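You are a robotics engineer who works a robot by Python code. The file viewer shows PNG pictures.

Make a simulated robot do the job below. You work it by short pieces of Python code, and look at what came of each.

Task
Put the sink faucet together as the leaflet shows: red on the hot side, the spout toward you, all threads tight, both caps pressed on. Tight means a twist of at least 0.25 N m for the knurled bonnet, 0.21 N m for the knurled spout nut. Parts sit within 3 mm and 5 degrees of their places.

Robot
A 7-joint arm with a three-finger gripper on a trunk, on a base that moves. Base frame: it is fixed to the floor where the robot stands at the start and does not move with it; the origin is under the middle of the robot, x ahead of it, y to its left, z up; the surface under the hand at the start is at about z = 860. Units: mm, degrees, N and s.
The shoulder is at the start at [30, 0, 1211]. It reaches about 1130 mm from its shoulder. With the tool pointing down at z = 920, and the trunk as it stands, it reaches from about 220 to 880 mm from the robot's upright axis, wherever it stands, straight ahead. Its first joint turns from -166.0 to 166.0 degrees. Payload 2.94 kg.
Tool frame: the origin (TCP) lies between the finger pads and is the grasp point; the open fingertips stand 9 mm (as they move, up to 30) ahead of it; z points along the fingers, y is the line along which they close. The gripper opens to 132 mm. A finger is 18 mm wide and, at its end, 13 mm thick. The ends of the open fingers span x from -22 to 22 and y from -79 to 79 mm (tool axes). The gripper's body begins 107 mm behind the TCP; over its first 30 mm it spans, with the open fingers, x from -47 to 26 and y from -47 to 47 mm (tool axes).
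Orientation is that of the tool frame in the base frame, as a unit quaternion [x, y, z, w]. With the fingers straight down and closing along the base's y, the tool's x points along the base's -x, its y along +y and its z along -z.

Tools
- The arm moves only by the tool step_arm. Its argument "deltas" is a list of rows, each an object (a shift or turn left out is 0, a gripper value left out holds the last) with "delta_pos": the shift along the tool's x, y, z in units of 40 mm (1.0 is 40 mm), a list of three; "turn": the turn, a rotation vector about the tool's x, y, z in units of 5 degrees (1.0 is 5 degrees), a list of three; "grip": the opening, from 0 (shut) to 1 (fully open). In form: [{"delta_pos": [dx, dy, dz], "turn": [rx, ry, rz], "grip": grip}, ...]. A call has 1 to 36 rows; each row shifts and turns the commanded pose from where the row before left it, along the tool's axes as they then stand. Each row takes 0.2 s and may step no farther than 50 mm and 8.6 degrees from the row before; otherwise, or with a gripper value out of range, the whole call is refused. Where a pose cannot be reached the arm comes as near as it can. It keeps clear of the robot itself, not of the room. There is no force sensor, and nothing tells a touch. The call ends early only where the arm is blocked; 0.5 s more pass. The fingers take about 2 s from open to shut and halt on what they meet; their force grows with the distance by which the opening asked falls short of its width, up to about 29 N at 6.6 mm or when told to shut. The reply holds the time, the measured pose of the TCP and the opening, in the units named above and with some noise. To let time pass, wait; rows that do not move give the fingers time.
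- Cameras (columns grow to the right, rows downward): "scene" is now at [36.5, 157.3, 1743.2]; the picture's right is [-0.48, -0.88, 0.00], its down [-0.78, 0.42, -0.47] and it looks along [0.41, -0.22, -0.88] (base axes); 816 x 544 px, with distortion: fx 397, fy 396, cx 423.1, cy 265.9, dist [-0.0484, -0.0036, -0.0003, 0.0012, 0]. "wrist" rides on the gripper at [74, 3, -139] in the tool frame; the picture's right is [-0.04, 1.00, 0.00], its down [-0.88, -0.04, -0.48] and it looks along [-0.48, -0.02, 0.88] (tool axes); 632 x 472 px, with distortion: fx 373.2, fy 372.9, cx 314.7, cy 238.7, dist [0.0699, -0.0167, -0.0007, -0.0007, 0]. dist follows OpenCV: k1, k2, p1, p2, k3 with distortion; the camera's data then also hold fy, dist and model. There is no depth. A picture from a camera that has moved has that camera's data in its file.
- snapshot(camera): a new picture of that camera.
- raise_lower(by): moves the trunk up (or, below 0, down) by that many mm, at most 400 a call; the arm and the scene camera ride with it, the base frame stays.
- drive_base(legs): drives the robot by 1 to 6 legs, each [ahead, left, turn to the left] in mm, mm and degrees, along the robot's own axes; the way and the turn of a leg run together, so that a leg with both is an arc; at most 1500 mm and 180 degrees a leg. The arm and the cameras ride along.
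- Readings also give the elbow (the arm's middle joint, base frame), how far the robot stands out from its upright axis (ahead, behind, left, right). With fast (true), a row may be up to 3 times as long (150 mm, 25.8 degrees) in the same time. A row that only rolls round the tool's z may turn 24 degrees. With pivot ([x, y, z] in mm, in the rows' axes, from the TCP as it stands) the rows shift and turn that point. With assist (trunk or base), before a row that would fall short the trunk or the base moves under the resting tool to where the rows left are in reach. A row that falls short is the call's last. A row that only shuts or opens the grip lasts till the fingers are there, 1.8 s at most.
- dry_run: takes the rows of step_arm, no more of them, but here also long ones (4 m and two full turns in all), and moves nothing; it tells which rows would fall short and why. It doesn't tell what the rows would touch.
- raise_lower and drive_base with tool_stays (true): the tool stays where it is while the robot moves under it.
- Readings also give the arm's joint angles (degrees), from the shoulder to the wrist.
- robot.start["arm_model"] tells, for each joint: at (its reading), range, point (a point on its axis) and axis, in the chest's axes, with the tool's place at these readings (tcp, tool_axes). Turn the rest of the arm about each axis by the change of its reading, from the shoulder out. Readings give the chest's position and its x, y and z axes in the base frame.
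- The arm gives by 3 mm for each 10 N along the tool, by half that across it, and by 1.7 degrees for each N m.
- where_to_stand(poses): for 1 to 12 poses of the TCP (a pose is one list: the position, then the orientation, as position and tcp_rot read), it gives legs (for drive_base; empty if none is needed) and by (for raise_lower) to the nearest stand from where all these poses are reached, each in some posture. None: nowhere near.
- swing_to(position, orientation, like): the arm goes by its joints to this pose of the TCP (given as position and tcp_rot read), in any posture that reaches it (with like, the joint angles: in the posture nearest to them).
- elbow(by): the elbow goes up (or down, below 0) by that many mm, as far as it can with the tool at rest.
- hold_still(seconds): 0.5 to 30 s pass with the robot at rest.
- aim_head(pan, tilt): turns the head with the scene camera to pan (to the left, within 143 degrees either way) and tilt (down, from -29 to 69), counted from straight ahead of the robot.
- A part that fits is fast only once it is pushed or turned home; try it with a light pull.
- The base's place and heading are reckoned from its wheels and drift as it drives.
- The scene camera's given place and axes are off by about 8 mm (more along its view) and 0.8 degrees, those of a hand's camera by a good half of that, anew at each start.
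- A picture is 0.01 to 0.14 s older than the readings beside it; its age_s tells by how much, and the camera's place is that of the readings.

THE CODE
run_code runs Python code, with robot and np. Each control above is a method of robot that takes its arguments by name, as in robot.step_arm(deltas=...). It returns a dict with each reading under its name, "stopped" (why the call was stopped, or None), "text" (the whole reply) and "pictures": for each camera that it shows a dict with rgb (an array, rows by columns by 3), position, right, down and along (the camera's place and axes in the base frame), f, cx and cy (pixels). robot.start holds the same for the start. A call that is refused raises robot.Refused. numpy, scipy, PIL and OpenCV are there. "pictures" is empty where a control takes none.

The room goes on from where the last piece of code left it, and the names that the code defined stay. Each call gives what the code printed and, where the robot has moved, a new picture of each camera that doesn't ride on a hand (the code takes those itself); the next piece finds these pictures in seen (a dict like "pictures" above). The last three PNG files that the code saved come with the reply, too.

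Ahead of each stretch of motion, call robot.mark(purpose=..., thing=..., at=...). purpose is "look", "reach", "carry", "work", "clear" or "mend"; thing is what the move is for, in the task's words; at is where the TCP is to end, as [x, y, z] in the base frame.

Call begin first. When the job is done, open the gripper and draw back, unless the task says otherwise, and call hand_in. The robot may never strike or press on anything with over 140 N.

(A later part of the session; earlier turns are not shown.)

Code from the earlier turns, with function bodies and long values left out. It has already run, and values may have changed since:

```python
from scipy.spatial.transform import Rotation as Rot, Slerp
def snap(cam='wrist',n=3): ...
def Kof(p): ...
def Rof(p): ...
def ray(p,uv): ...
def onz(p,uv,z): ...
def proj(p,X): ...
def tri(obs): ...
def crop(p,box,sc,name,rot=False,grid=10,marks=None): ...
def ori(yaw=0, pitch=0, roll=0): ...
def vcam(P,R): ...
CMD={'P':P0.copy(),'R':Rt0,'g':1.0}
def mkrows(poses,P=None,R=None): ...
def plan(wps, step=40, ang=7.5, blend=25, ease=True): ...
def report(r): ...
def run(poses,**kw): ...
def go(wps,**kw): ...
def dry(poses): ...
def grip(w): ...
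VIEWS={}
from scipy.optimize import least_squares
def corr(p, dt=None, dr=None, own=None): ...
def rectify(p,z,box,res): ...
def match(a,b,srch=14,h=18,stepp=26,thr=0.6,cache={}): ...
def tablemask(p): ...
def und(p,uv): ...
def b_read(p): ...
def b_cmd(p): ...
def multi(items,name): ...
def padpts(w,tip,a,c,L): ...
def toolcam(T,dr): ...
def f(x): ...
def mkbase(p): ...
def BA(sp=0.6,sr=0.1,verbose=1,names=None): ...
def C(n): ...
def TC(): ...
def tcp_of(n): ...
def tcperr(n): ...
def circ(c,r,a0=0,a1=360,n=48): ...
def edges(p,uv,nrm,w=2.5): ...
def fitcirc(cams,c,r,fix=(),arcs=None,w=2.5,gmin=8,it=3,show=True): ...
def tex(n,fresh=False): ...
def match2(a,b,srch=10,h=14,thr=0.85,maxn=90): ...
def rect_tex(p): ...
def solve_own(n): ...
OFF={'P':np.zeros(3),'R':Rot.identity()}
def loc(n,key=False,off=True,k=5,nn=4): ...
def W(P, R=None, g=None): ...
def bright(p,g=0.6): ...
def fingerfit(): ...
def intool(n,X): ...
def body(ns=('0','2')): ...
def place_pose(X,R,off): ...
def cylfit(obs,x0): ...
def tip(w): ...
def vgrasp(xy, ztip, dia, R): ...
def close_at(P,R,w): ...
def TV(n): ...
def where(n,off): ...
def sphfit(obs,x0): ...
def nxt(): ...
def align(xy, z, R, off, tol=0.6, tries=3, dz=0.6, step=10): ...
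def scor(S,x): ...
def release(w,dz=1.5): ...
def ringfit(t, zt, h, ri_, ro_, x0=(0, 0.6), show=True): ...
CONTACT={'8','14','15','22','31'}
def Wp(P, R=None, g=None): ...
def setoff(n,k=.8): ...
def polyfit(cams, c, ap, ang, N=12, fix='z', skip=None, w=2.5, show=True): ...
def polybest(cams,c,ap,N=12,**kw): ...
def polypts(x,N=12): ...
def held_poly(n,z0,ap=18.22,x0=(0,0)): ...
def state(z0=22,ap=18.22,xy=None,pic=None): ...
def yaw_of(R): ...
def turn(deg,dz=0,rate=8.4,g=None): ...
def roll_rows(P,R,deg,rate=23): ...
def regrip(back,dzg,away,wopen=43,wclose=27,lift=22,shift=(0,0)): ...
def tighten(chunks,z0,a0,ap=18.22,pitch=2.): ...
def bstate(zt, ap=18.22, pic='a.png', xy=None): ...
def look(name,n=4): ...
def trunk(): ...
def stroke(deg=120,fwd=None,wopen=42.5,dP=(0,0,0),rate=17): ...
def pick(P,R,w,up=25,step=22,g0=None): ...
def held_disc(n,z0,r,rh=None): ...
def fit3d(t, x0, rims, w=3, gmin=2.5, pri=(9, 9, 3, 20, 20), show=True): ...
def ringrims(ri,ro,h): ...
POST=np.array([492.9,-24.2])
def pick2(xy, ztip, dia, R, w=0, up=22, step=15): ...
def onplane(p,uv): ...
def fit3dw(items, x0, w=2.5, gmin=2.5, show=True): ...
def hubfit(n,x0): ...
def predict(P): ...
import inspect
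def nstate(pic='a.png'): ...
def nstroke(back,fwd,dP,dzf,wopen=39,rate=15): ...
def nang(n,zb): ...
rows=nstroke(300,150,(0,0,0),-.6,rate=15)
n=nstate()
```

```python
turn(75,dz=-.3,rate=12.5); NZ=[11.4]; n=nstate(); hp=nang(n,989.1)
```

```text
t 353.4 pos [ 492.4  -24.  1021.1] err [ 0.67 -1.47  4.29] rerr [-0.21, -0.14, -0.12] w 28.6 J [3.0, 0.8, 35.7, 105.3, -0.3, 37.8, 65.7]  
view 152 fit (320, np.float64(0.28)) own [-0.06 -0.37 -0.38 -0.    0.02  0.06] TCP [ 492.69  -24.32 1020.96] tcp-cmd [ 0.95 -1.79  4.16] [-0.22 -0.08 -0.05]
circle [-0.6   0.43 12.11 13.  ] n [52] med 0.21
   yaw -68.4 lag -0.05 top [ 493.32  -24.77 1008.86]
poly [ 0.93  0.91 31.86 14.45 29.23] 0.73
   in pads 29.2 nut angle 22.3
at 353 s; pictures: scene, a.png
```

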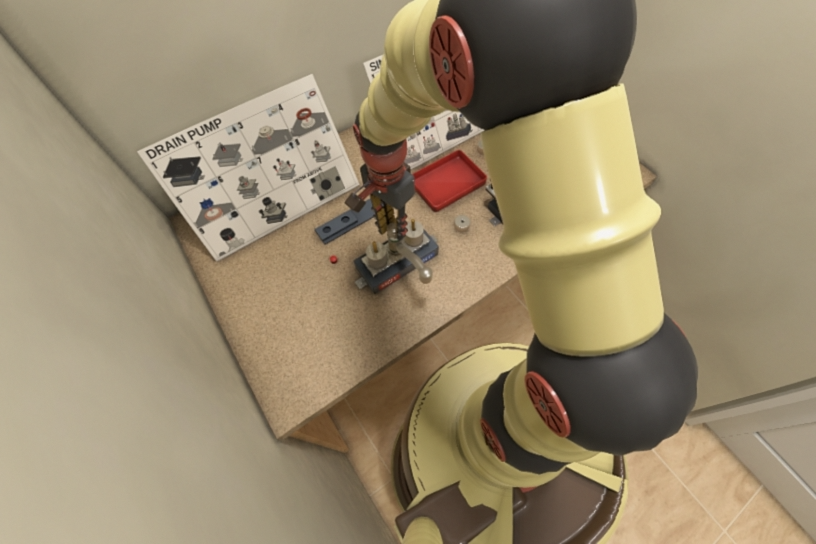

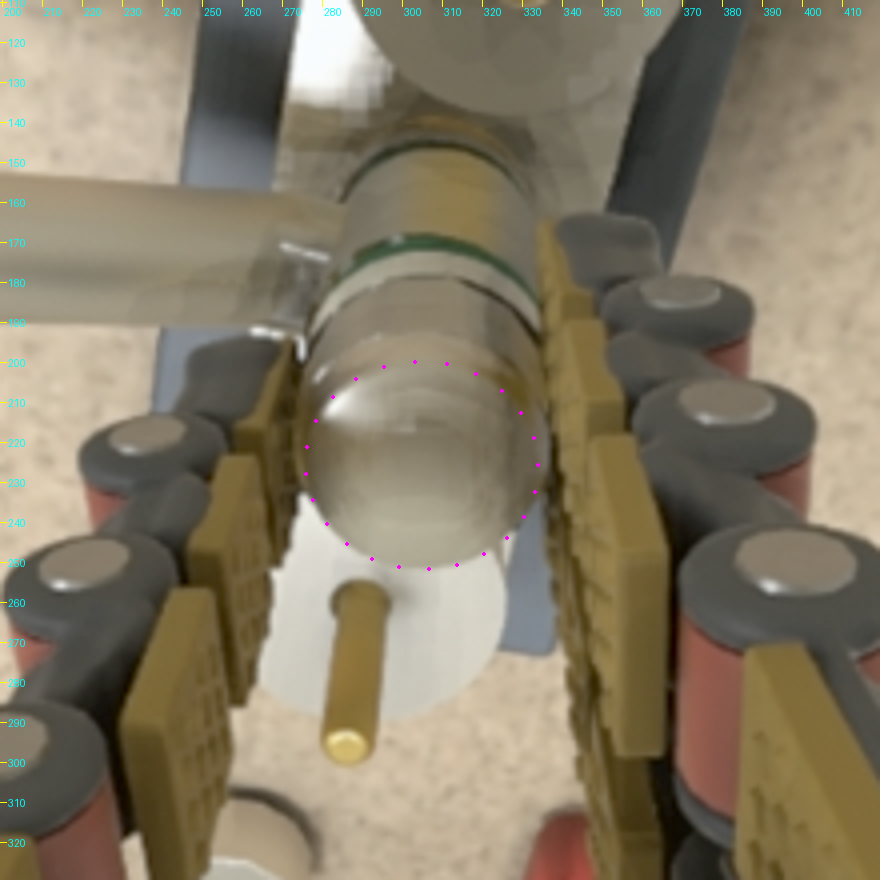

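```python
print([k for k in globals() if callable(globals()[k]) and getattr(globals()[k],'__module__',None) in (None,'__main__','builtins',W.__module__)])
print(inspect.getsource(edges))
multi([(bright(C('151'),.8),(0,0,632,472),1.2),(bright(C('152'),.8),(0,0,632,472),1.2)],'a.png')
```

```text
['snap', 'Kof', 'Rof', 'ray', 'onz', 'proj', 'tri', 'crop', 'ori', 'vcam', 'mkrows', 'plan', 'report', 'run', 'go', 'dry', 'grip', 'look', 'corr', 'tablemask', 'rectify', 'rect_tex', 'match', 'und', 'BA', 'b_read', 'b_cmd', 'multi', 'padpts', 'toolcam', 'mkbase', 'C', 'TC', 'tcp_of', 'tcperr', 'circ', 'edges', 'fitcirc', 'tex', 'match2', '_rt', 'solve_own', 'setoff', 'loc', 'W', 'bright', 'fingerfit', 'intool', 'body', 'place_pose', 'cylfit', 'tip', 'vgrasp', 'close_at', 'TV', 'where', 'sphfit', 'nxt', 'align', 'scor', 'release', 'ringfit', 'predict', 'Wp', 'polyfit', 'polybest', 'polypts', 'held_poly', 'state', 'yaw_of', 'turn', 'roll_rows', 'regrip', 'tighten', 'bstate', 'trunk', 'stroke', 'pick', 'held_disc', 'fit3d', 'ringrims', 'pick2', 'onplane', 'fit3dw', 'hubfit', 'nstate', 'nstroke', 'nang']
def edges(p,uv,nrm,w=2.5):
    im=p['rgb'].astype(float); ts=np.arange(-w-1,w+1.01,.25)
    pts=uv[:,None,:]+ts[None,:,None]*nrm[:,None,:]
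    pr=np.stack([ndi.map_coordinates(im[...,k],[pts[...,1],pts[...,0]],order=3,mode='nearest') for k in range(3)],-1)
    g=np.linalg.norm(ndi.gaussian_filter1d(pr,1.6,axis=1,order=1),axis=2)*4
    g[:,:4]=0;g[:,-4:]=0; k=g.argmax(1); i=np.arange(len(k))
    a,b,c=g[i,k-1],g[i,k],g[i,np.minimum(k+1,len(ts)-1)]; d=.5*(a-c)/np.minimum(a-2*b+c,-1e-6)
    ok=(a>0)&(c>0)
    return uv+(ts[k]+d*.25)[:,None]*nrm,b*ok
at 353 s; pictures: a.png
```

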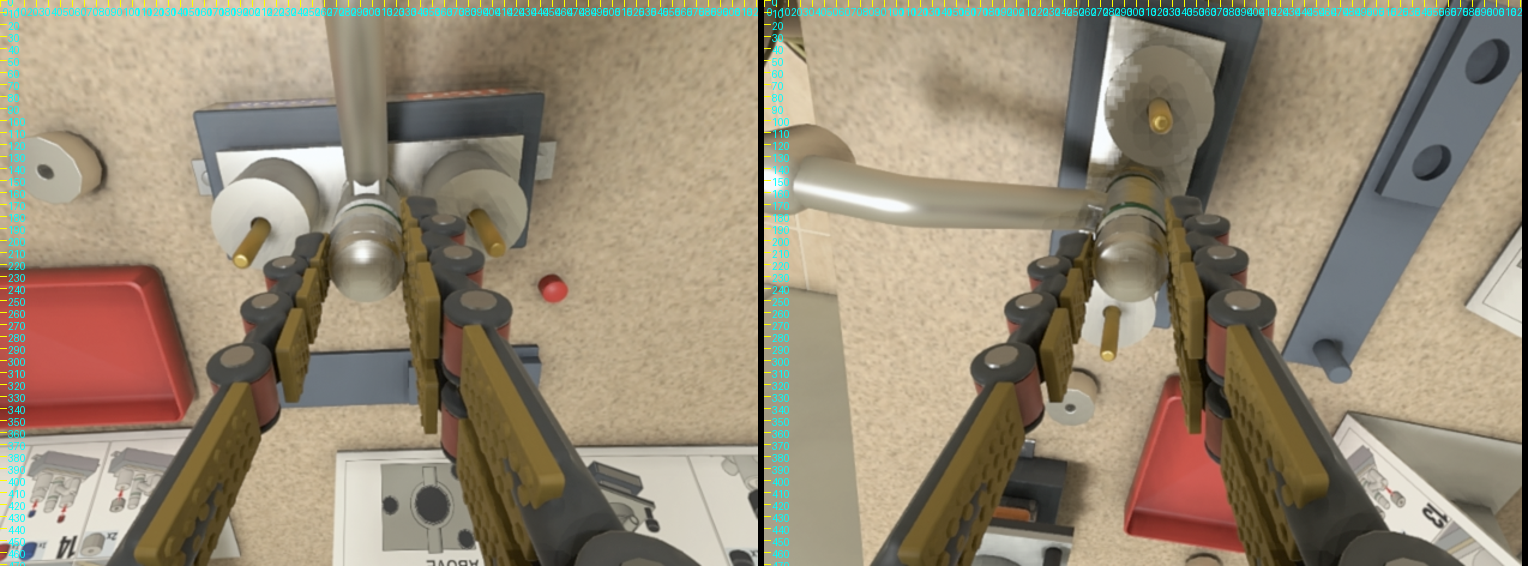

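```python
def tube_axis(th,rs,prof):
    # prof: z at r=40 and slope of the rising part
    a=np.radians(th); return np.c_[POST[0]+rs*np.cos(a),POST[1]+rs*np.sin(a),prof[0]+prof[1]*(rs-40)]
def tube_obs(c,th,prof,rt,rs,w=5):
    A=tube_axis(th,rs,prof); d=tube_axis(th,rs+1,prof)-A; d/=np.linalg.norm(d,axis=1)[:,None]
    v=A-c['position']; nn=np.cross(v,d); nn/=np.linalg.norm(nn,axis=1)[:,None]; o=[]
    for s in (1,-1):
        uv=proj(c,A+s*rt*nn); nr=proj(c,A+s*(rt+.1)*nn)-uv; nr/=np.linalg.norm(nr,axis=1)[:,None]
        ok0=(uv[:,0]>8)&(uv[:,0]<624)&(uv[:,1]>8)&(uv[:,1]<464)
        e,g=edges(c,uv,nr,w); ok=(g>3)&ok0; o.append(e[ok])
    return np.concatenate(o)
def tube_res(c,e,th,prof,rt):
    A=tube_axis(th,np.array([40.,41.]),prof); d=A[1]-A[0]; d/=np.linalg.norm(d); r=ray(c,e); nn=np.cross(r,d); nn/=np.linalg.norm(nn,axis=1)[:,None]
    return np.abs(nn@(A[0]-c['position']))-rt
rs=np.arange(30,75,2.)
x=np.array([186.6,971,.65,8.])
ks=['138','139','140','141','151','149','150']
for k in ks:
    print(k,proj(C(k),tube_axis(186.6,np.array([30.,50,75]),x[1:3])).round(0).tolist())
multi([(C(k),(0,0,632,472),.9,proj(C(k),tube_axis(186.6,rs,x[1:3]))) for k in ['151','152']],'a.png')
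```

```text
138 [[306.0, 121.0], [303.0, 85.0], [298.0, 25.0]]
139 [[303.0, 134.0], [299.0, 97.0], [293.0, 34.0]]
140 [[304.0, 137.0], [300.0, 97.0], [293.0, 29.0]]
141 [[307.0, 124.0], [304.0, 89.0], [299.0, 33.0]]
151 [[303.0, 134.0], [299.0, 95.0], [293.0, 30.0]]
149 [[284.0, 230.0], [267.0, 267.0], [246.0, 316.0]]
150 [[284.0, 231.0], [268.0, 269.0], [247.0, 317.0]]
at 353 s; pictures: a.png
```

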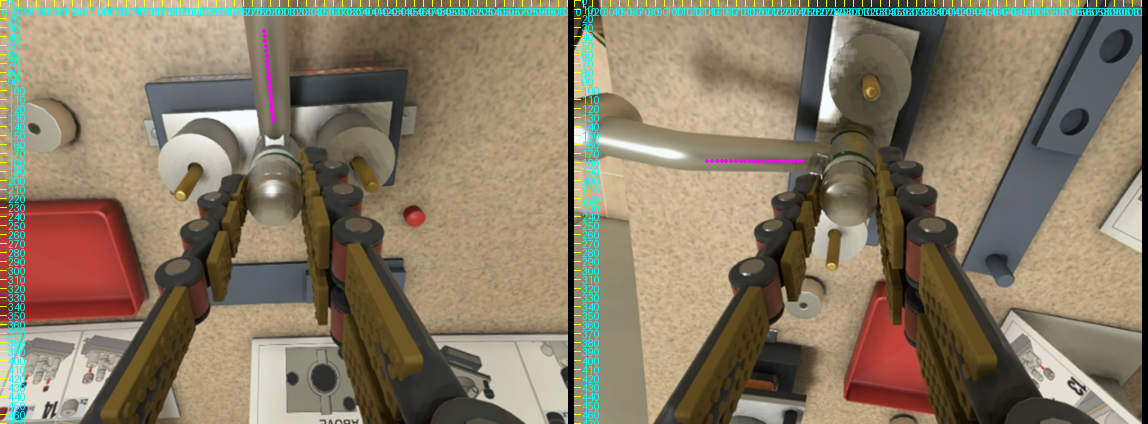

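```python
cand=[k for k in VIEWS if int(k)>=124]
for k in cand:
    c=C(k); uv=proj(c,tube_axis(186.6,np.array([30.,75]),x[1:3])); print(k,round(yaw_of(tcp_of(k)[1])),c['position'].round(0),uv.round(0).tolist())
```

```text
124 6 [ 372.  -30. 1178.] [[309.0, 204.0], [302.0, 143.0]]
125 7 [ 371.  -29. 1160.] [[308.0, 215.0], [301.0, 152.0]]
126 7 [ 371.  -28. 1139.] [[306.0, 232.0], [297.0, 167.0]]
127 7 [ 371.  -29. 1118.] [[306.0, 252.0], [296.0, 184.0]]
128 7 [ 371.  -29. 1118.] [[306.0, 252.0], [296.0, 186.0]]
129 6 [ 284.  131. 1066.] [[-79.0, 472.0], [-243.0, 480.0]]
130 6 [ 279.  130. 1027.] [[-173.0, 594.0], [-361.0, 622.0]]
131 6 [ 282.  130. 1029.] [[-177.0, 583.0], [-368.0, 608.0]]
132 6 [ 280.  130. 1051.] [[-113.0, 514.0], [-297.0, 536.0]]
133 6 [ 418.  -26. 1170.] [[307.0, 131.0], [299.0, 34.0]]
134 6 [ 419.  -24. 1145.] [[302.0, 139.0], [291.0, 28.0]]
135 6 [ 456. -593. 1072.] [[-12131.0, 524.0], [-217614.0, 15223.0]]
136 6 [ 457. -590. 1027.] [[-124522.0, -1367.0], [-17294486.0, 568748.0]]
137 6 [ 457. -592. 1028.] [[-122937.0, -1416.0], [-16463766.0, 528133.0]]
138 6 [ 420.  -25. 1181.] [[306.0, 121.0], [298.0, 25.0]]
139 6 [ 417.  -24. 1163.] [[303.0, 134.0], [293.0, 34.0]]
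140 6 [ 418.  -25. 1150.] [[304.0, 137.0], [293.0, 29.0]]
141 6 [ 417.  -26. 1186.] [[307.0, 124.0], [299.0, 33.0]]
142 87 [ 525.  190. 1070.] [[1238490.0, -7543332.0], [9264.0, -25362.0]]
143 87 [ 526.  189. 1030.] [[2075.0, -9201.0], [187.0, 556.0]]
144 87 [ 525.  190. 1029.] [[1911.0, -8720.0], [182.0, 577.0]]
145 156 [ 558.  -61. 1177.] [[335.0, 217.0], [376.0, 295.0]]
146 156 [ 556.  -61. 1166.] [[334.0, 223.0], [377.0, 304.0]]
147 156 [ 556.  -61. 1163.] [[335.0, 226.0], [378.0, 309.0]]
148 156 [ 556.  -62. 1163.] [[335.0, 226.0], [378.0, 309.0]]
149 -143 [ 556.   13. 1161.] [[284.0, 230.0], [246.0, 316.0]]
150 -144 [ 558.   13. 1161.] [[284.0, 231.0], [247.0, 317.0]]
151 6 [ 418.  -23. 1158.] [[303.0, 134.0], [293.0, 30.0]]
152 -68 [ 473.   48. 1158.] [[252.0, 178.0], [144.0, 179.0]]
at 353 s; pictures: none, as the robot has not moved
```

```python
x=np.array([186.6,968,.55,8.5])
def tube_fit(ks,x,free,rsd={},w=5):
    x=x.copy()
    for it in range(3):
        ob=[(C(k),tube_obs(C(k),x[0],x[1:3],x[3],rsd.get(k,np.arange(32,72,1.5)),w if it==0 else 2.5)) for k in ks]
        def f(y):
            z=x.copy(); z[free]=y; return np.concatenate([tube_res(c,e,z[0],z[1:3],z[3]) for c,e in ob])
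        s=least_squares(f,x[free],loss='cauchy',f_scale=.15); x[free]=s.x
    print(ks,x,[len(o[1]) for o in ob],np.median(abs(s.fun)).round(2)); return x,ob
xa,ob=tube_fit(['138','139','140','141'],x,[0,3])
xb,ob=tube_fit(['151'],xa,[0])
xc,ob=tube_fit(['152'],xa,[1,2],w=8)
sc=snap('scene') if 0 else seen['scene']
multi([(bright(C('149'),.8),(150,150,400,420),2.5,proj(C('149'),tube_axis(186.6,rs,xc[1:3]))),(C('152'),(0,100,300,250),2.5,ob[0][1])],'a.png')
crop(sc,(340,210,460,300),8,'b.png')
```

```text
['138', '139', '140', '141'] [186.17 968.     0.55   9.47] [53, 54, 53, 54] 0.08
['151'] [185.63 968.     0.55   9.47] [51] 0.07
['152'] [186.17 964.08   0.52   9.47] [54] 0.11
at 353 s; pictures: a.png, b.png
```

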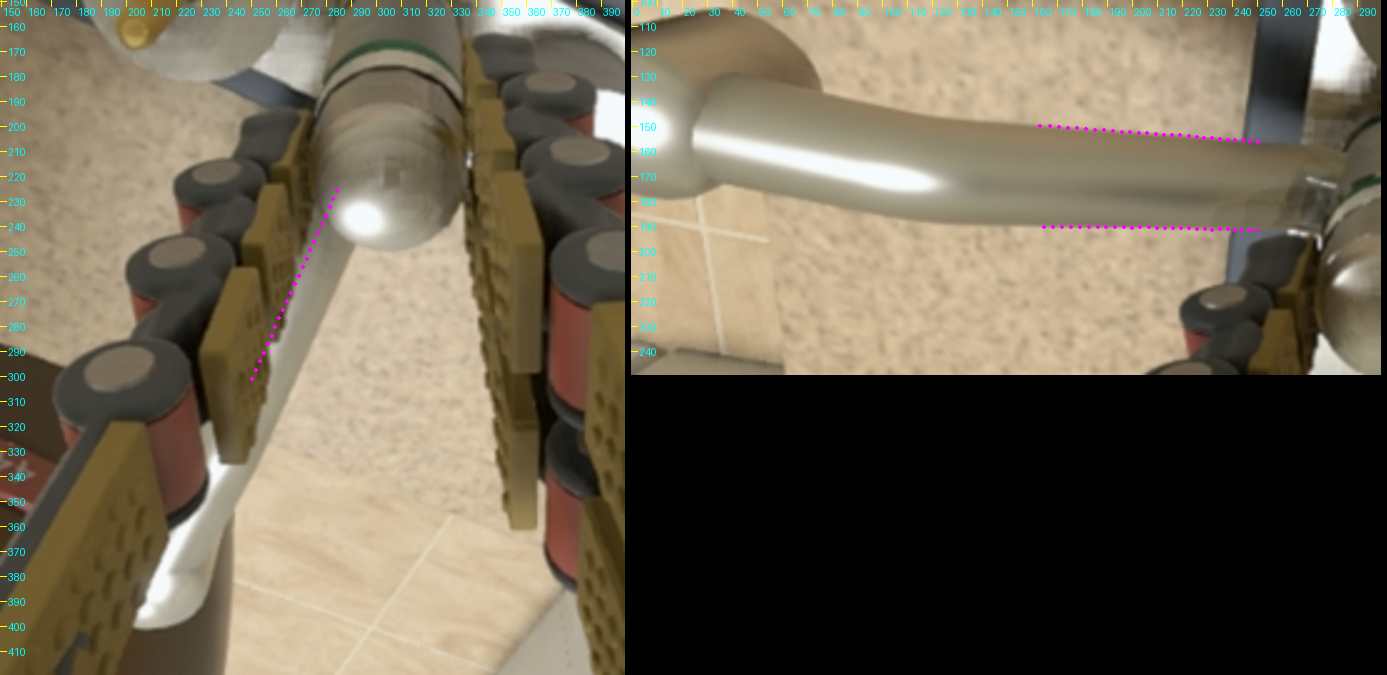

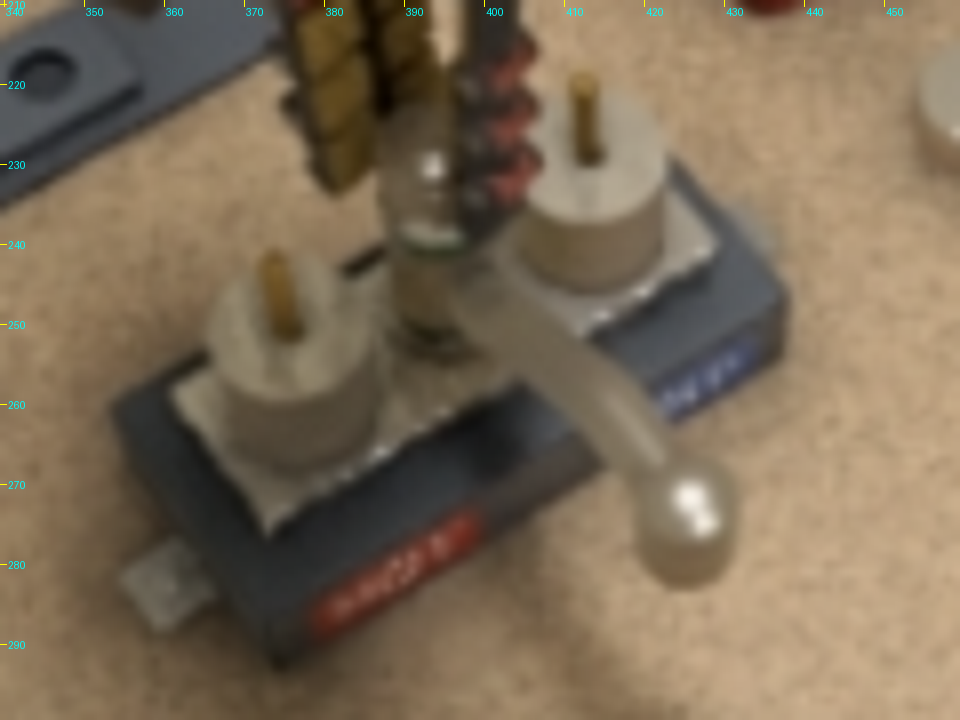

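```python
obs=[]
for k in ['149','150']:
    c=C(k); e=tube_obs(c,186.17,[964,.52],9.47,np.arange(45,80,1.),4)
    ax=proj(c,tube_axis(186.17,np.array([40.,80]),[964,.52])); d=ax[1]-ax[0]
    side=(e[:,0]-ax[0,0])*d[1]-(e[:,1]-ax[0,1])*d[0]
    e=e[(side>0)&(e[:,1]>255)]; obs.append((c,e)); print(len(e))
for k in ['146','147','148']:
    c=C(k); 
e152=tube_obs(C('152'),186.17,[964,.52],9.47,np.arange(32,72,1.),3)
f=lambda y: np.concatenate([tube_res(c,e,186.17,y[1:3],9.47) for c,e in obs]+[tube_res(C('152'),e152,y[0],y[1:3],9.47)])
s=least_squares(f,[185,964,.52],loss='cauchy',f_scale=.15); print(s.x,np.median(abs(s.fun)))
TP=s.x[1:3]
for k in ['138','139','140','141','151']: tube_fit([k],np.r_[186,TP,9.47],[0,3])
```

```text
35
35
[184.76 966.71   0.6 ] 0.04444687995772156
['138'] [186.21 966.71   0.6    9.48] [53] 0.08
['139'] [186.18 966.71   0.6    9.49] [54] 0.07
['140'] [186.24 966.71   0.6    9.49] [53] 0.06
['141'] [186.13 966.71   0.6    9.5 ] [54] 0.05
['151'] [185.66 966.71   0.6    9.49] [51] 0.05
at 353 s; pictures: none, as the robot has not moved
```

```python
turn(40,dz=-.1,rate=10); n=nstate(); hp=nang(n,988.9)
xs,ob=tube_fit([n],np.r_[184,TP,9.48],[0],w=6)
crop(bright(C(n),.8),(0,100,420,400),3,'b.png',marks=np.r_[ob[0][1],proj(TV(n),polypts(hp))])
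```

```text
t 354.5 pos [ 492.4  -24.  1020.9] err [ 0.67 -1.47  4.19] rerr [-0.15, 0.01, -0.02] w 28.6 J [3.1, 0.9, 35.7, 105.3, 0.1, 37.9, 105.4]  
view 153 fit (328, np.float64(0.31)) own [ 0.32 -0.02  0.03  0.09 -0.01 -0.  ] TCP [ 492.6   -24.21 1020.73] tcp-cmd [ 0.87 -1.68  4.02] [ 0.   -0.05 -0.11]
circle [ 0.17  0.44 10.91 13.  ] n [52] med 0.17
   yaw -108.5 lag -0.11 top [ 493.07  -24.19 1009.82]
poly [ 1.25  0.84 31.83 14.45 27.38] 0.57
   in pads 27.4 nut angle 14.1
['153'] [184.08 966.71   0.6    9.48] [41] 0.09
at 354 s; pictures: scene, a.png, b.png
```

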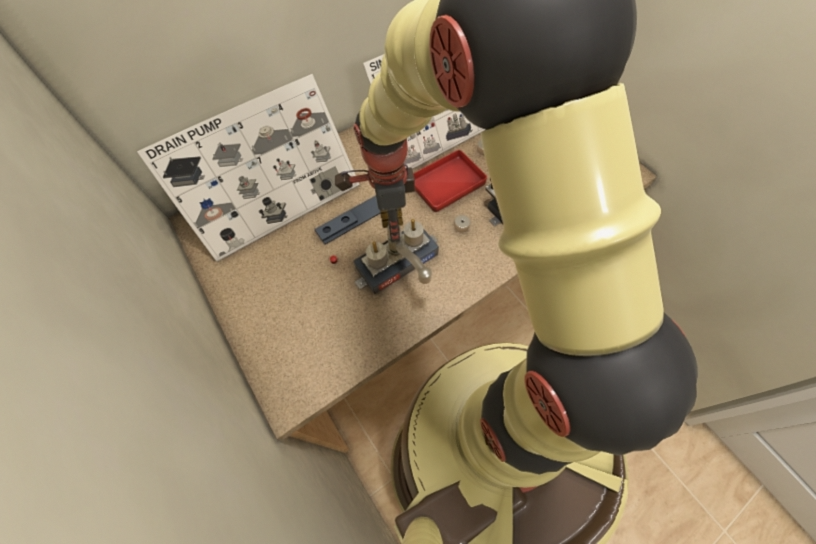

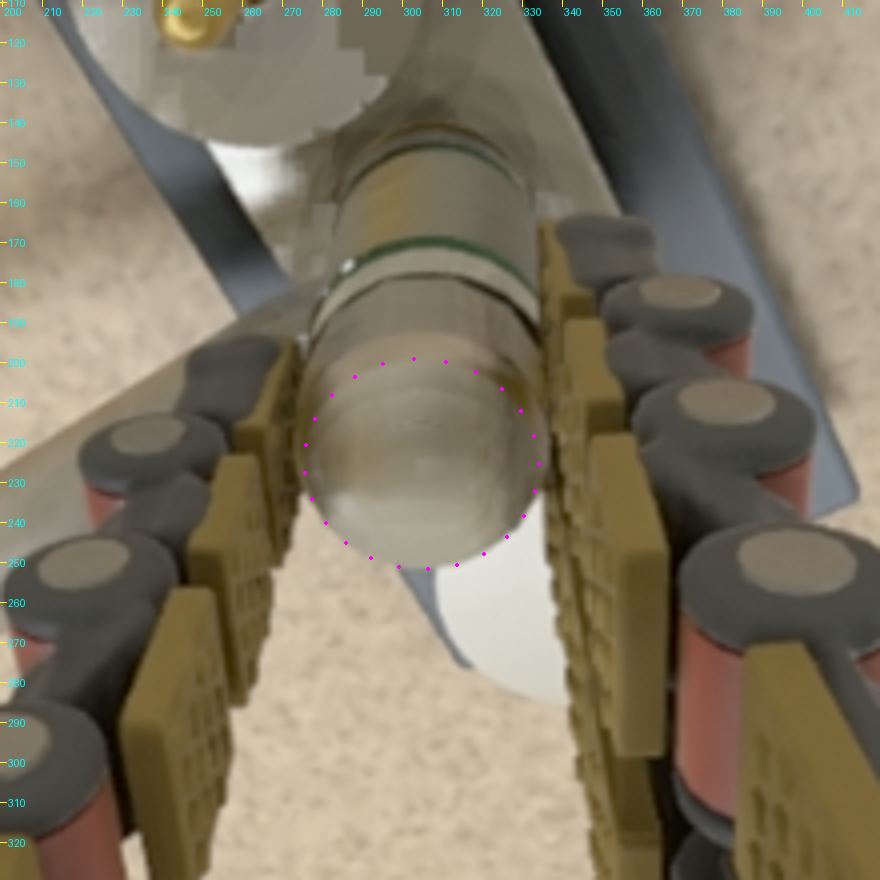

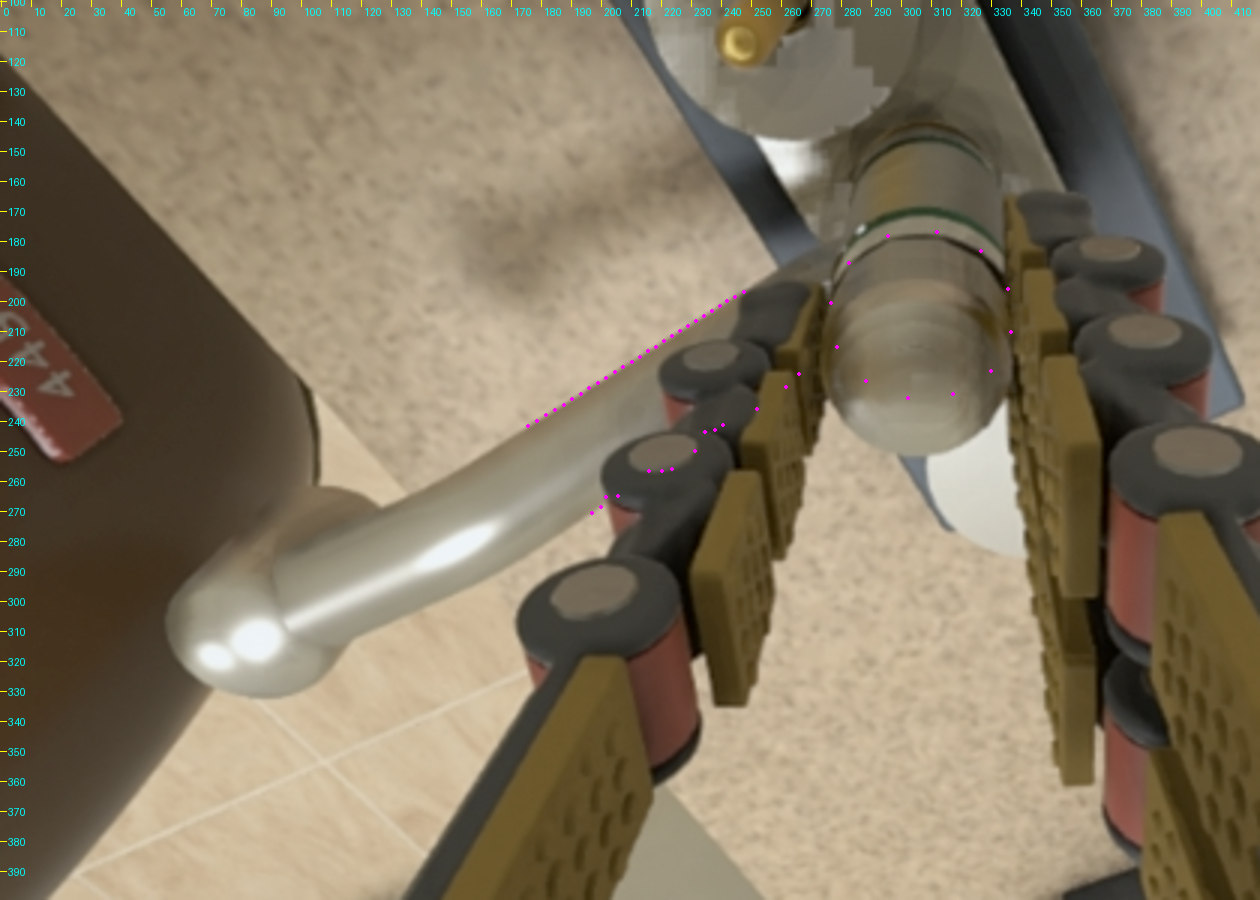

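```python
turn(45,dz=-.1,rate=9); n=nstate(); hp=nang(n,988.8)
def spout_angle(n,th=184,side=None,rs=np.arange(36,78,1.)):
    return tube_fit([n],np.r_[th,TP,9.48],[0],rsd={n:rs},w=4)
xs,ob=spout_angle(n,183.5,rs=np.arange(50,80,1.))
crop(bright(C(n),.8),(100,100,420,460),3,'b.png',marks=np.r_[ob[0][1],proj(TV(n),polypts(hp))])
```

```text
t 355.8 pos [ 492.8  -23.9 1021.5] err [ 1.07 -1.37  4.89] rerr [0.01, -0.02, -0.5] w 28.6 J [3.1, 0.9, 35.7, 105.3, 0.0, 37.8, 150.6]  
view 154 fit (300, np.float64(0.39)) own [-0.02  0.47 -0.34  0.02 -0.04  0.1 ] TCP [ 492.66  -23.99 1020.67] tcp-cmd [ 0.93 -1.46  4.07] [ 0.02 -0.05 -0.29]
circle [ 0.03  0.42 11.17 13.  ] n [47] med 0.17
   yaw -153.7 lag -0.29 top [ 492.88  -24.35 1009.5 ]
poly [ 0.29  0.44 31.87 14.45  0.26] 0.02
   in pads 0.3 nut angle 26.1
['154'] [182.98 966.71   0.6    9.48] [49] 0.09
at 356 s; pictures: scene, a.png, b.png
```

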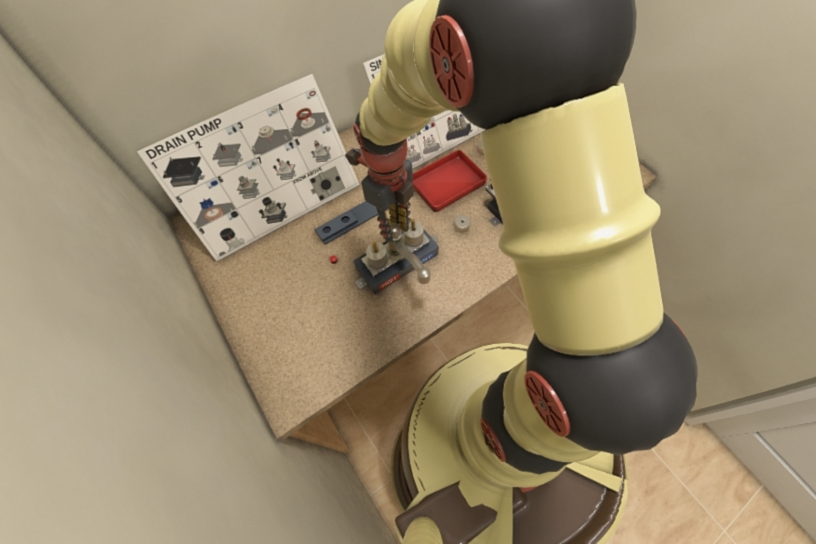

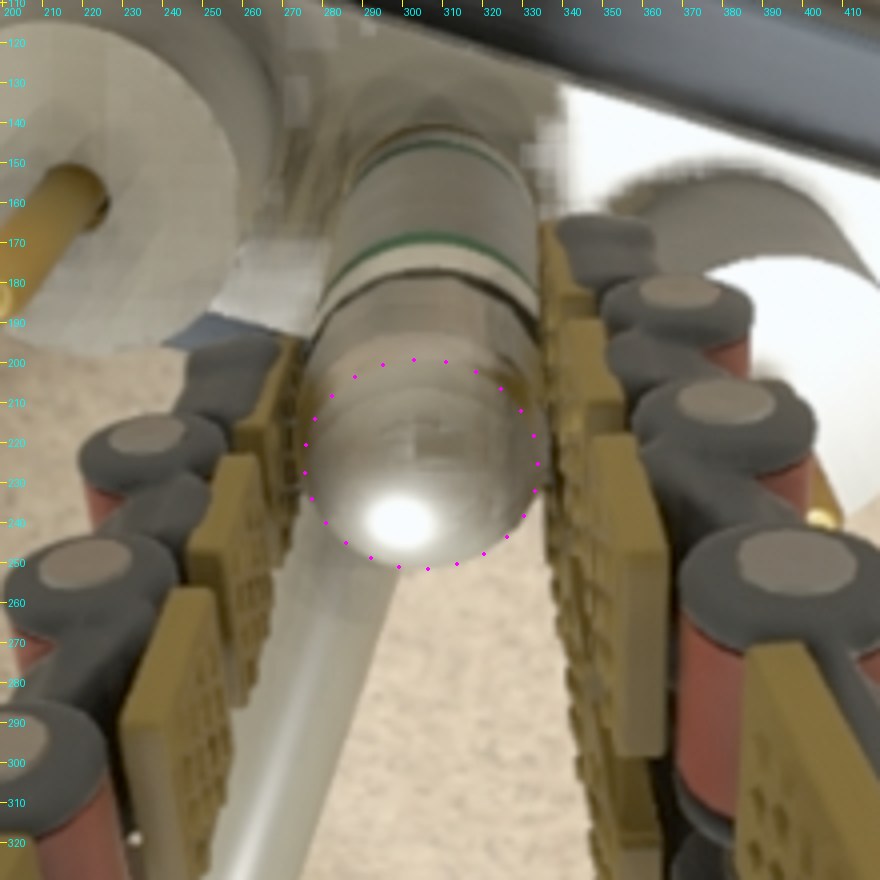

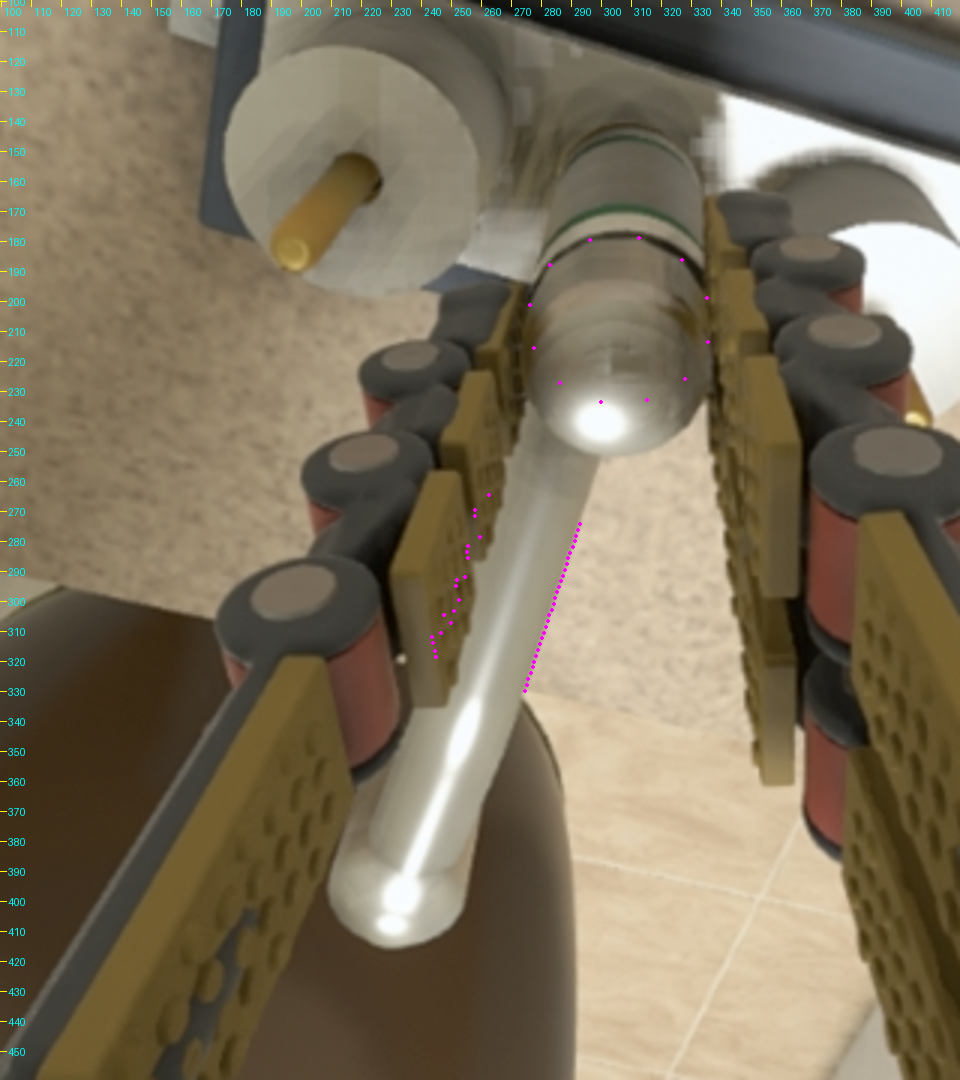

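```python
OFF['P']=np.array([1.0,-1.6,4.4])
def u(th): return np.array([np.cos(np.radians(th)),np.sin(np.radians(th))])
TH=190.0; Rp=ori(TH-180); yh=u(TH-90)
Pa=np.r_[POST+88*u(183.0),1024.5]; Pb=np.r_[POST+88*u(TH)-10*yh,1024.5]
print(Pa,Pb,yh)
robot.mark(purpose='reach',thing='spout',at=[float(v) for v in Pa])
P=CMD['P'].copy(); R=CMD['R']
rows=[(P,R,39/132)]+roll_rows(P,R,-158,24)
sv=dict(CMD); CMD['R']=rows[-1][1]; CMD['g']=39/132; print(yaw_of(CMD['R']))
rows+=plan([W(Pa,Rp)],step=24)
CMD.update(sv)
for r_ in rows: print(r_[0],round(yaw_of(r_[1]),1))
dry(rows)
run(rows); n=nxt(); loc(n)
xs,ob=tube_fit([n],np.r_[183,TP,9.48],[0],rsd={n:np.arange(26,50,1.)},w=4)
crop(bright(C(n),.8),(130,60,480,440),2.6,'a.png',marks=ob[0][1])
```

```text
[ 405.02  -28.81 1024.5 ] [ 407.97  -49.33 1024.5 ] [-0.17  0.98]
4.6249010776152195
[ 491.73  -22.53 1016.61] -153.4
[ 491.73  -22.53 1016.61] -130.8
[ 491.73  -22.53 1016.61] -108.2
[ 491.73  -22.53 1016.61] -85.7
[ 491.73  -22.53 1016.61] -63.1
[ 491.73  -22.53 1016.61] -40.5
[ 491.73  -22.53 1016.61] -17.9
[ 491.73  -22.53 1016.61] 4.6
[ 480.77  -23.12 1017.04] 5.3
[ 458.84  -24.28 1017.92] 6.7
[ 436.91  -25.45 1018.79] 8.0
[ 414.98  -26.62 1019.66] 9.4
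[ 404.02  -27.21 1020.1 ] 10.1
every row is in reach
t 359.2 pos [ 404.6  -27.7 1024.4] err [ 0.58 -0.49  4.3 ] rerr [0.06, -0.59, -0.31] w 39.0 J [4.6, -9.9, 37.7, 117.8, 0.2, 33.8, -14.5]  
view 155 fit (402, np.float64(0.25)) own [ 0.68 -0.91 -0.2   0.   -0.06  0.01] TCP [ 404.91  -28.76 1024.6 ] tcp-cmd [ 0.89 -1.55  4.5 ] [ 0.04 -0.61 -0.34]
['155'] [182.91 966.71   0.6    9.48] [39] 0.21
at 359 s; pictures: scene, a.png
```

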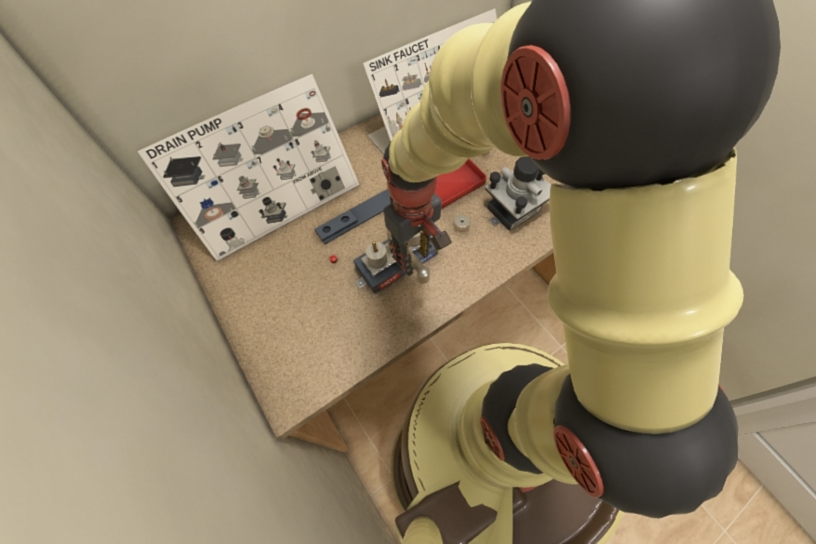

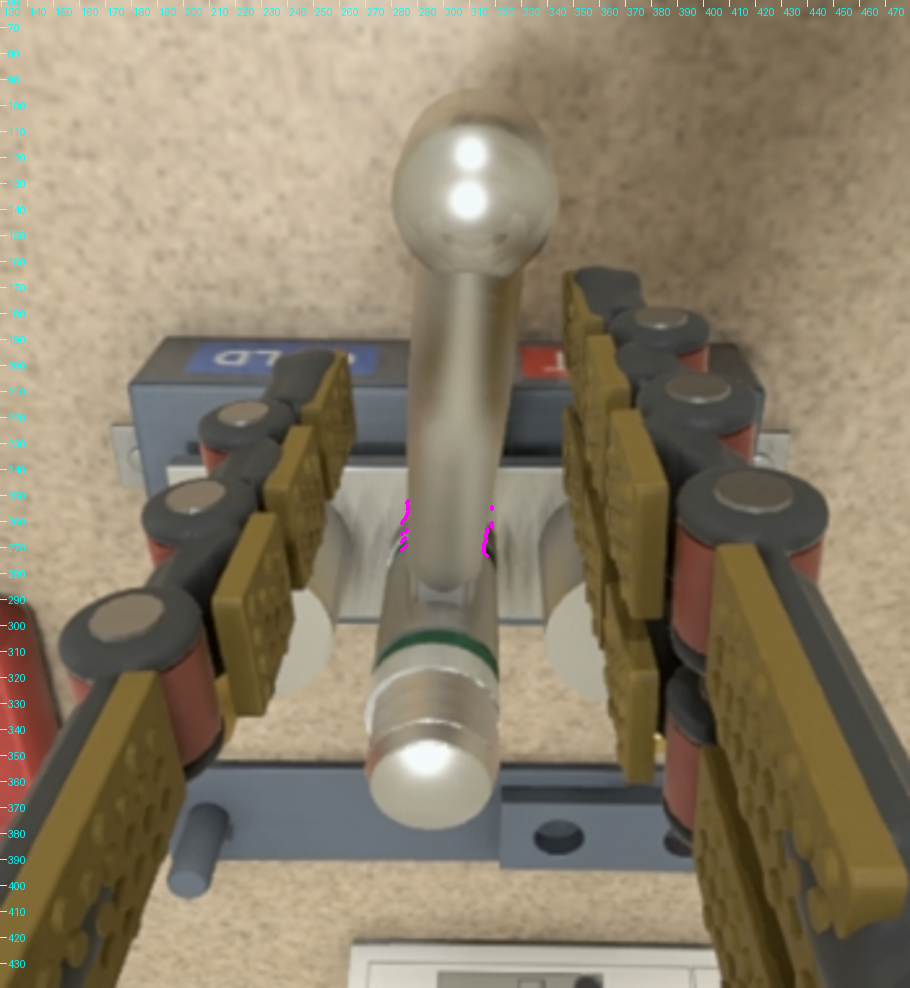

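```python
def ballfit(n,th,r=127,z=1001,rb=13.5,w=5):
    c=C(n); X=np.r_[POST+r*u(th),z]
    for it in range(3):
        v=X-c['position']; D=np.linalg.norm(v); v/=D; a=np.cross(v,[0,0,1]); a/=np.linalg.norm(a); b=np.cross(v,a)
        ang=np.radians(np.r_[np.arange(-35,36,5),np.arange(145,216,5)]); dirs=np.cos(ang)[:,None]*a+np.sin(ang)[:,None]*b
        uv=proj(c,X+rb*dirs); nr=proj(c,X+(rb+.1)*dirs)-uv; nr/=np.linalg.norm(nr,axis=1)[:,None]
        e,g=edges(c,uv,nr,w if it==0 else 2); e=e[g>2.5]; rr=ray(c,e); rr/=np.linalg.norm(rr,axis=1)[:,None]
        f=lambda y: np.linalg.norm(np.cross(rr,np.r_[y[:2],z]-c['position']),axis=1)-y[2]
        s=least_squares(f,[X[0],X[1],rb],loss='cauchy',f_scale=.15); X[:2]=s.x[:2]; rb=s.x[2]
    d=X[:2]-POST; th=np.degrees(np.arctan2(d[1],d[0]))%360; print('ball',X,'rb',round(rb,2),'r',round(np.linalg.norm(d),1),'angle',round(th,2),np.median(abs(s.fun)).round(2)); return th,e
ballfit(n,183)
robot.mark(purpose='work',thing='spout',at=[float(v) for v in Pb])
setoff(n,1); OFF['R']=Rot.identity()
go([W(Pb,Rp)],step=5)
n=nxt(); CONTACT.add(n); loc(n,off=False); th,e=ballfit(n,189.5,w=8)
crop(bright(C(n),.8),(130,60,480,440),2.6,'a.png',marks=e)
```

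```text
ball [ 368.04  -29.65 1001.  ] rb 13.6 r 125.0 angle 182.5 0.05
t 360.7 pos [ 407.7  -47.9 1023.8] err [ 0.62 -0.12  3.8 ] rerr [0.02, -0.23, -0.48] w 39.0 J [7.6, -9.1, 37.6, 116.9, 0.3, 34.2, -17.5]  
view 156 fit (402, np.float64(0.24)) own [ 0.5  -0.82 -0.67 -0.02 -0.09  0.01] TCP [ 408.43  -48.58 1024.1 ] tcp-cmd [ 1.34 -0.8   4.1 ] [ 0.08 -0.32 -0.38]
ball [ 369.52  -44.28 1001.  ] rb 13.57 r 125.0 angle 189.24 0.09
at 361 s; pictures: scene, a.png
```

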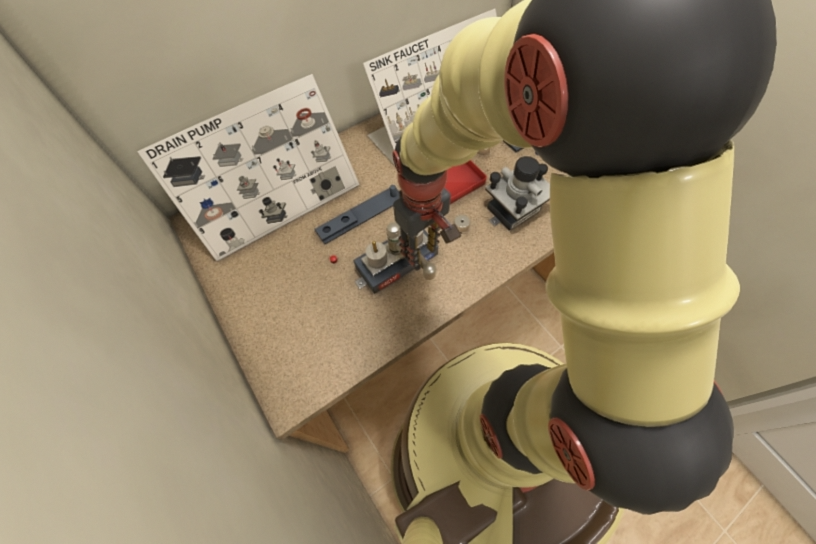

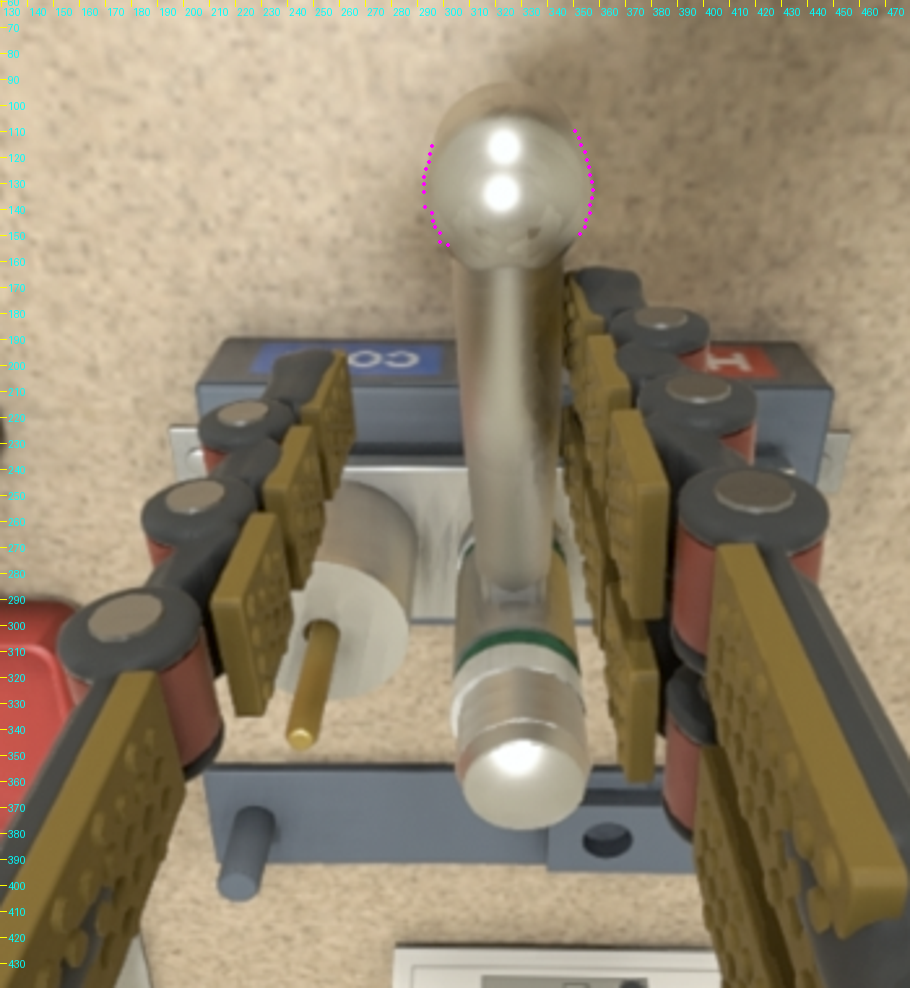

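```python
Pn=np.array([491.8,-22.6,1017.2])
P=CMD['P'].copy(); R=CMD['R']
P1=P+np.r_[-2.0*yh,0]
run([(P1,R,None),(P1,R,None)])
robot.mark(purpose='reach',thing='spout nut',at=[492.8,-24.2,1021.5])
sv=dict(CMD)
rows=plan([(P+np.r_[9*yh-14*u(190),0],None,None),(Pn,None,None)],step=20,blend=8)
rows+=roll_rows(Pn,R,-(86.4-yaw_of(R)),24); R2=rows[-1][1]; rows+=[(Pn,R2,None),(Pn,R2,0)]
print(yaw_of(R2))
run(rows)
robot.mark(purpose='work',thing='spout nut',at=[492.8,-24.2,1021.])
turn(80,dz=-.3,rate=10); n=nstate(); hp=nang(n,988.5)
xs,ob=tube_fit([n],np.r_[188,TP,9.48],[0],w=6)
```

```text
t 361.2 pos [ 409.1  -50.1 1024.5] err [ 1.67 -0.35  4.5 ] rerr [0.02, -0.23, -0.48] w 39.0 J [7.9, -9.2, 37.5, 116.9, 0.3, 34.2, -17.8]  
86.40000000000002
t 364.6 pos [ 493.   -23.  1022.1] err [ 1.2 -0.4  4.9] rerr [-0.01, -0.32, 0.04] w 28.8 J [3.1, 0.7, 35.7, 105.4, -0.1, 37.7, -89.4]  
t 366.6 pos [ 493.   -23.2 1021.8] err [ 1.2 -0.6  4.9] rerr [-0.22, -0.24, -0.33] w 28.8 J [3.1, 0.7, 35.7, 105.4, -0.1, 37.6, -9.1]  
view 157 fit (407, np.float64(0.24)) own [ 0.38 -0.96  0.04  0.04 -0.05  0.36] TCP [ 493.    -24.35 1021.99] tcp-cmd [ 1.2  -1.75  5.09] [-0.16 -0.28  0.03]
circle [ 0.07  0.42 12.65 13.  ] n [41] med 0.15
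   yaw 6.4 lag 0.03 top [ 492.95  -23.98 1009.34]
poly [ 0.25  0.38 33.49 14.45  3.  ] 0.69
   in pads 3.0 nut angle 3.4
['157'] [188.97 966.71   0.6    9.48] [52] 0.07
at 367 s; pictures: scene, a.png
```

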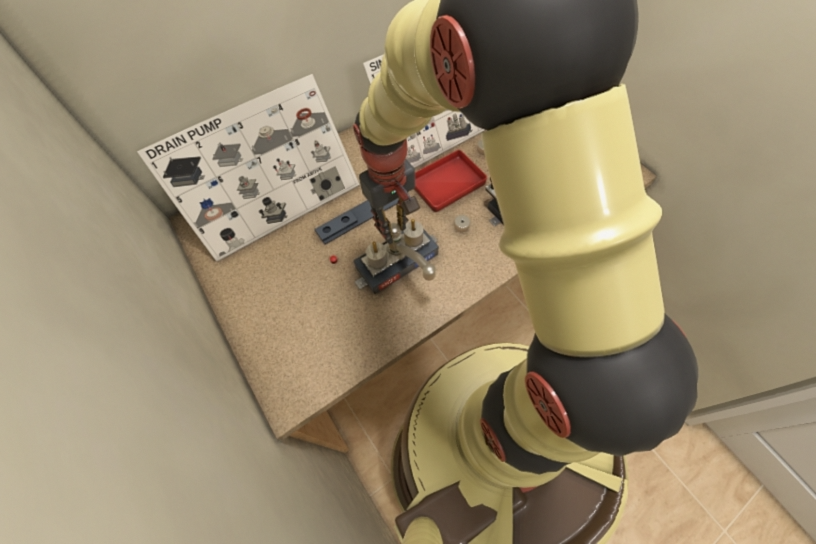

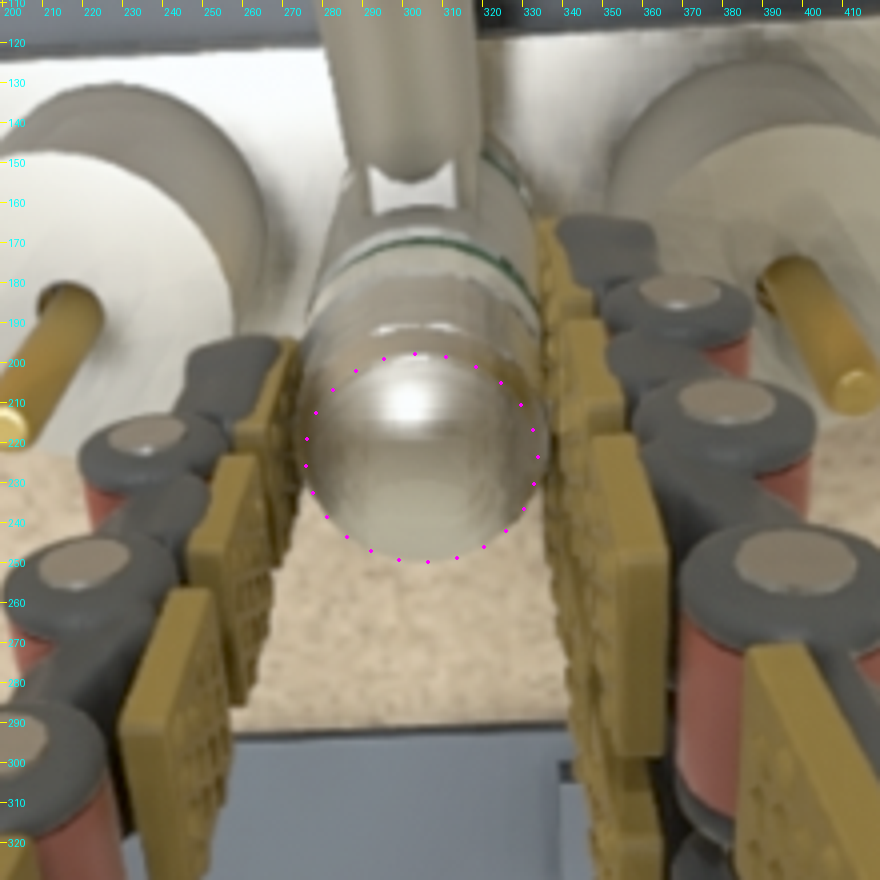

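```python
turn(45,dz=-.1,rate=7.5); NZ=[12.6]; n=nstate(); hp=nang(n,988.4)
xs,ob=tube_fit([n],np.r_[188,TP,9.48],[0],w=6)
crop(bright(C(n),.8),(260,160,350,260),10,'b.png',marks=proj(TV(n),polypts(hp)))
```

```text
t 368.1 pos [ 492.9  -23.2 1021.6] err [ 1.1 -0.6  4.8] rerr [-0.18, -0.18, 0.06] w 28.8 J [3.0, 0.8, 35.6, 105.4, -0.1, 37.8, 35.5]  
view 158 fit (337, np.float64(0.24)) own [ 0.68 -0.96  0.08  0.02 -0.04  0.14] TCP [ 492.78  -24.42 1021.75] tcp-cmd [ 0.98 -1.82  4.95] [-0.14 -0.17  0.26]
circle [-0.13  0.54 12.74 13.  ] n [50] med 0.27
   yaw -38.3 lag 0.26 top [ 493.25  -24.11 1009.01]
poly [ 0.83 -0.31 33.35 14.45 11.31] 0.59
   in pads 11.3 nut angle 10.4
['158'] [186.92 966.71   0.6    9.48] [53] 0.05
at 368 s; pictures: scene, a.png, b.png
```

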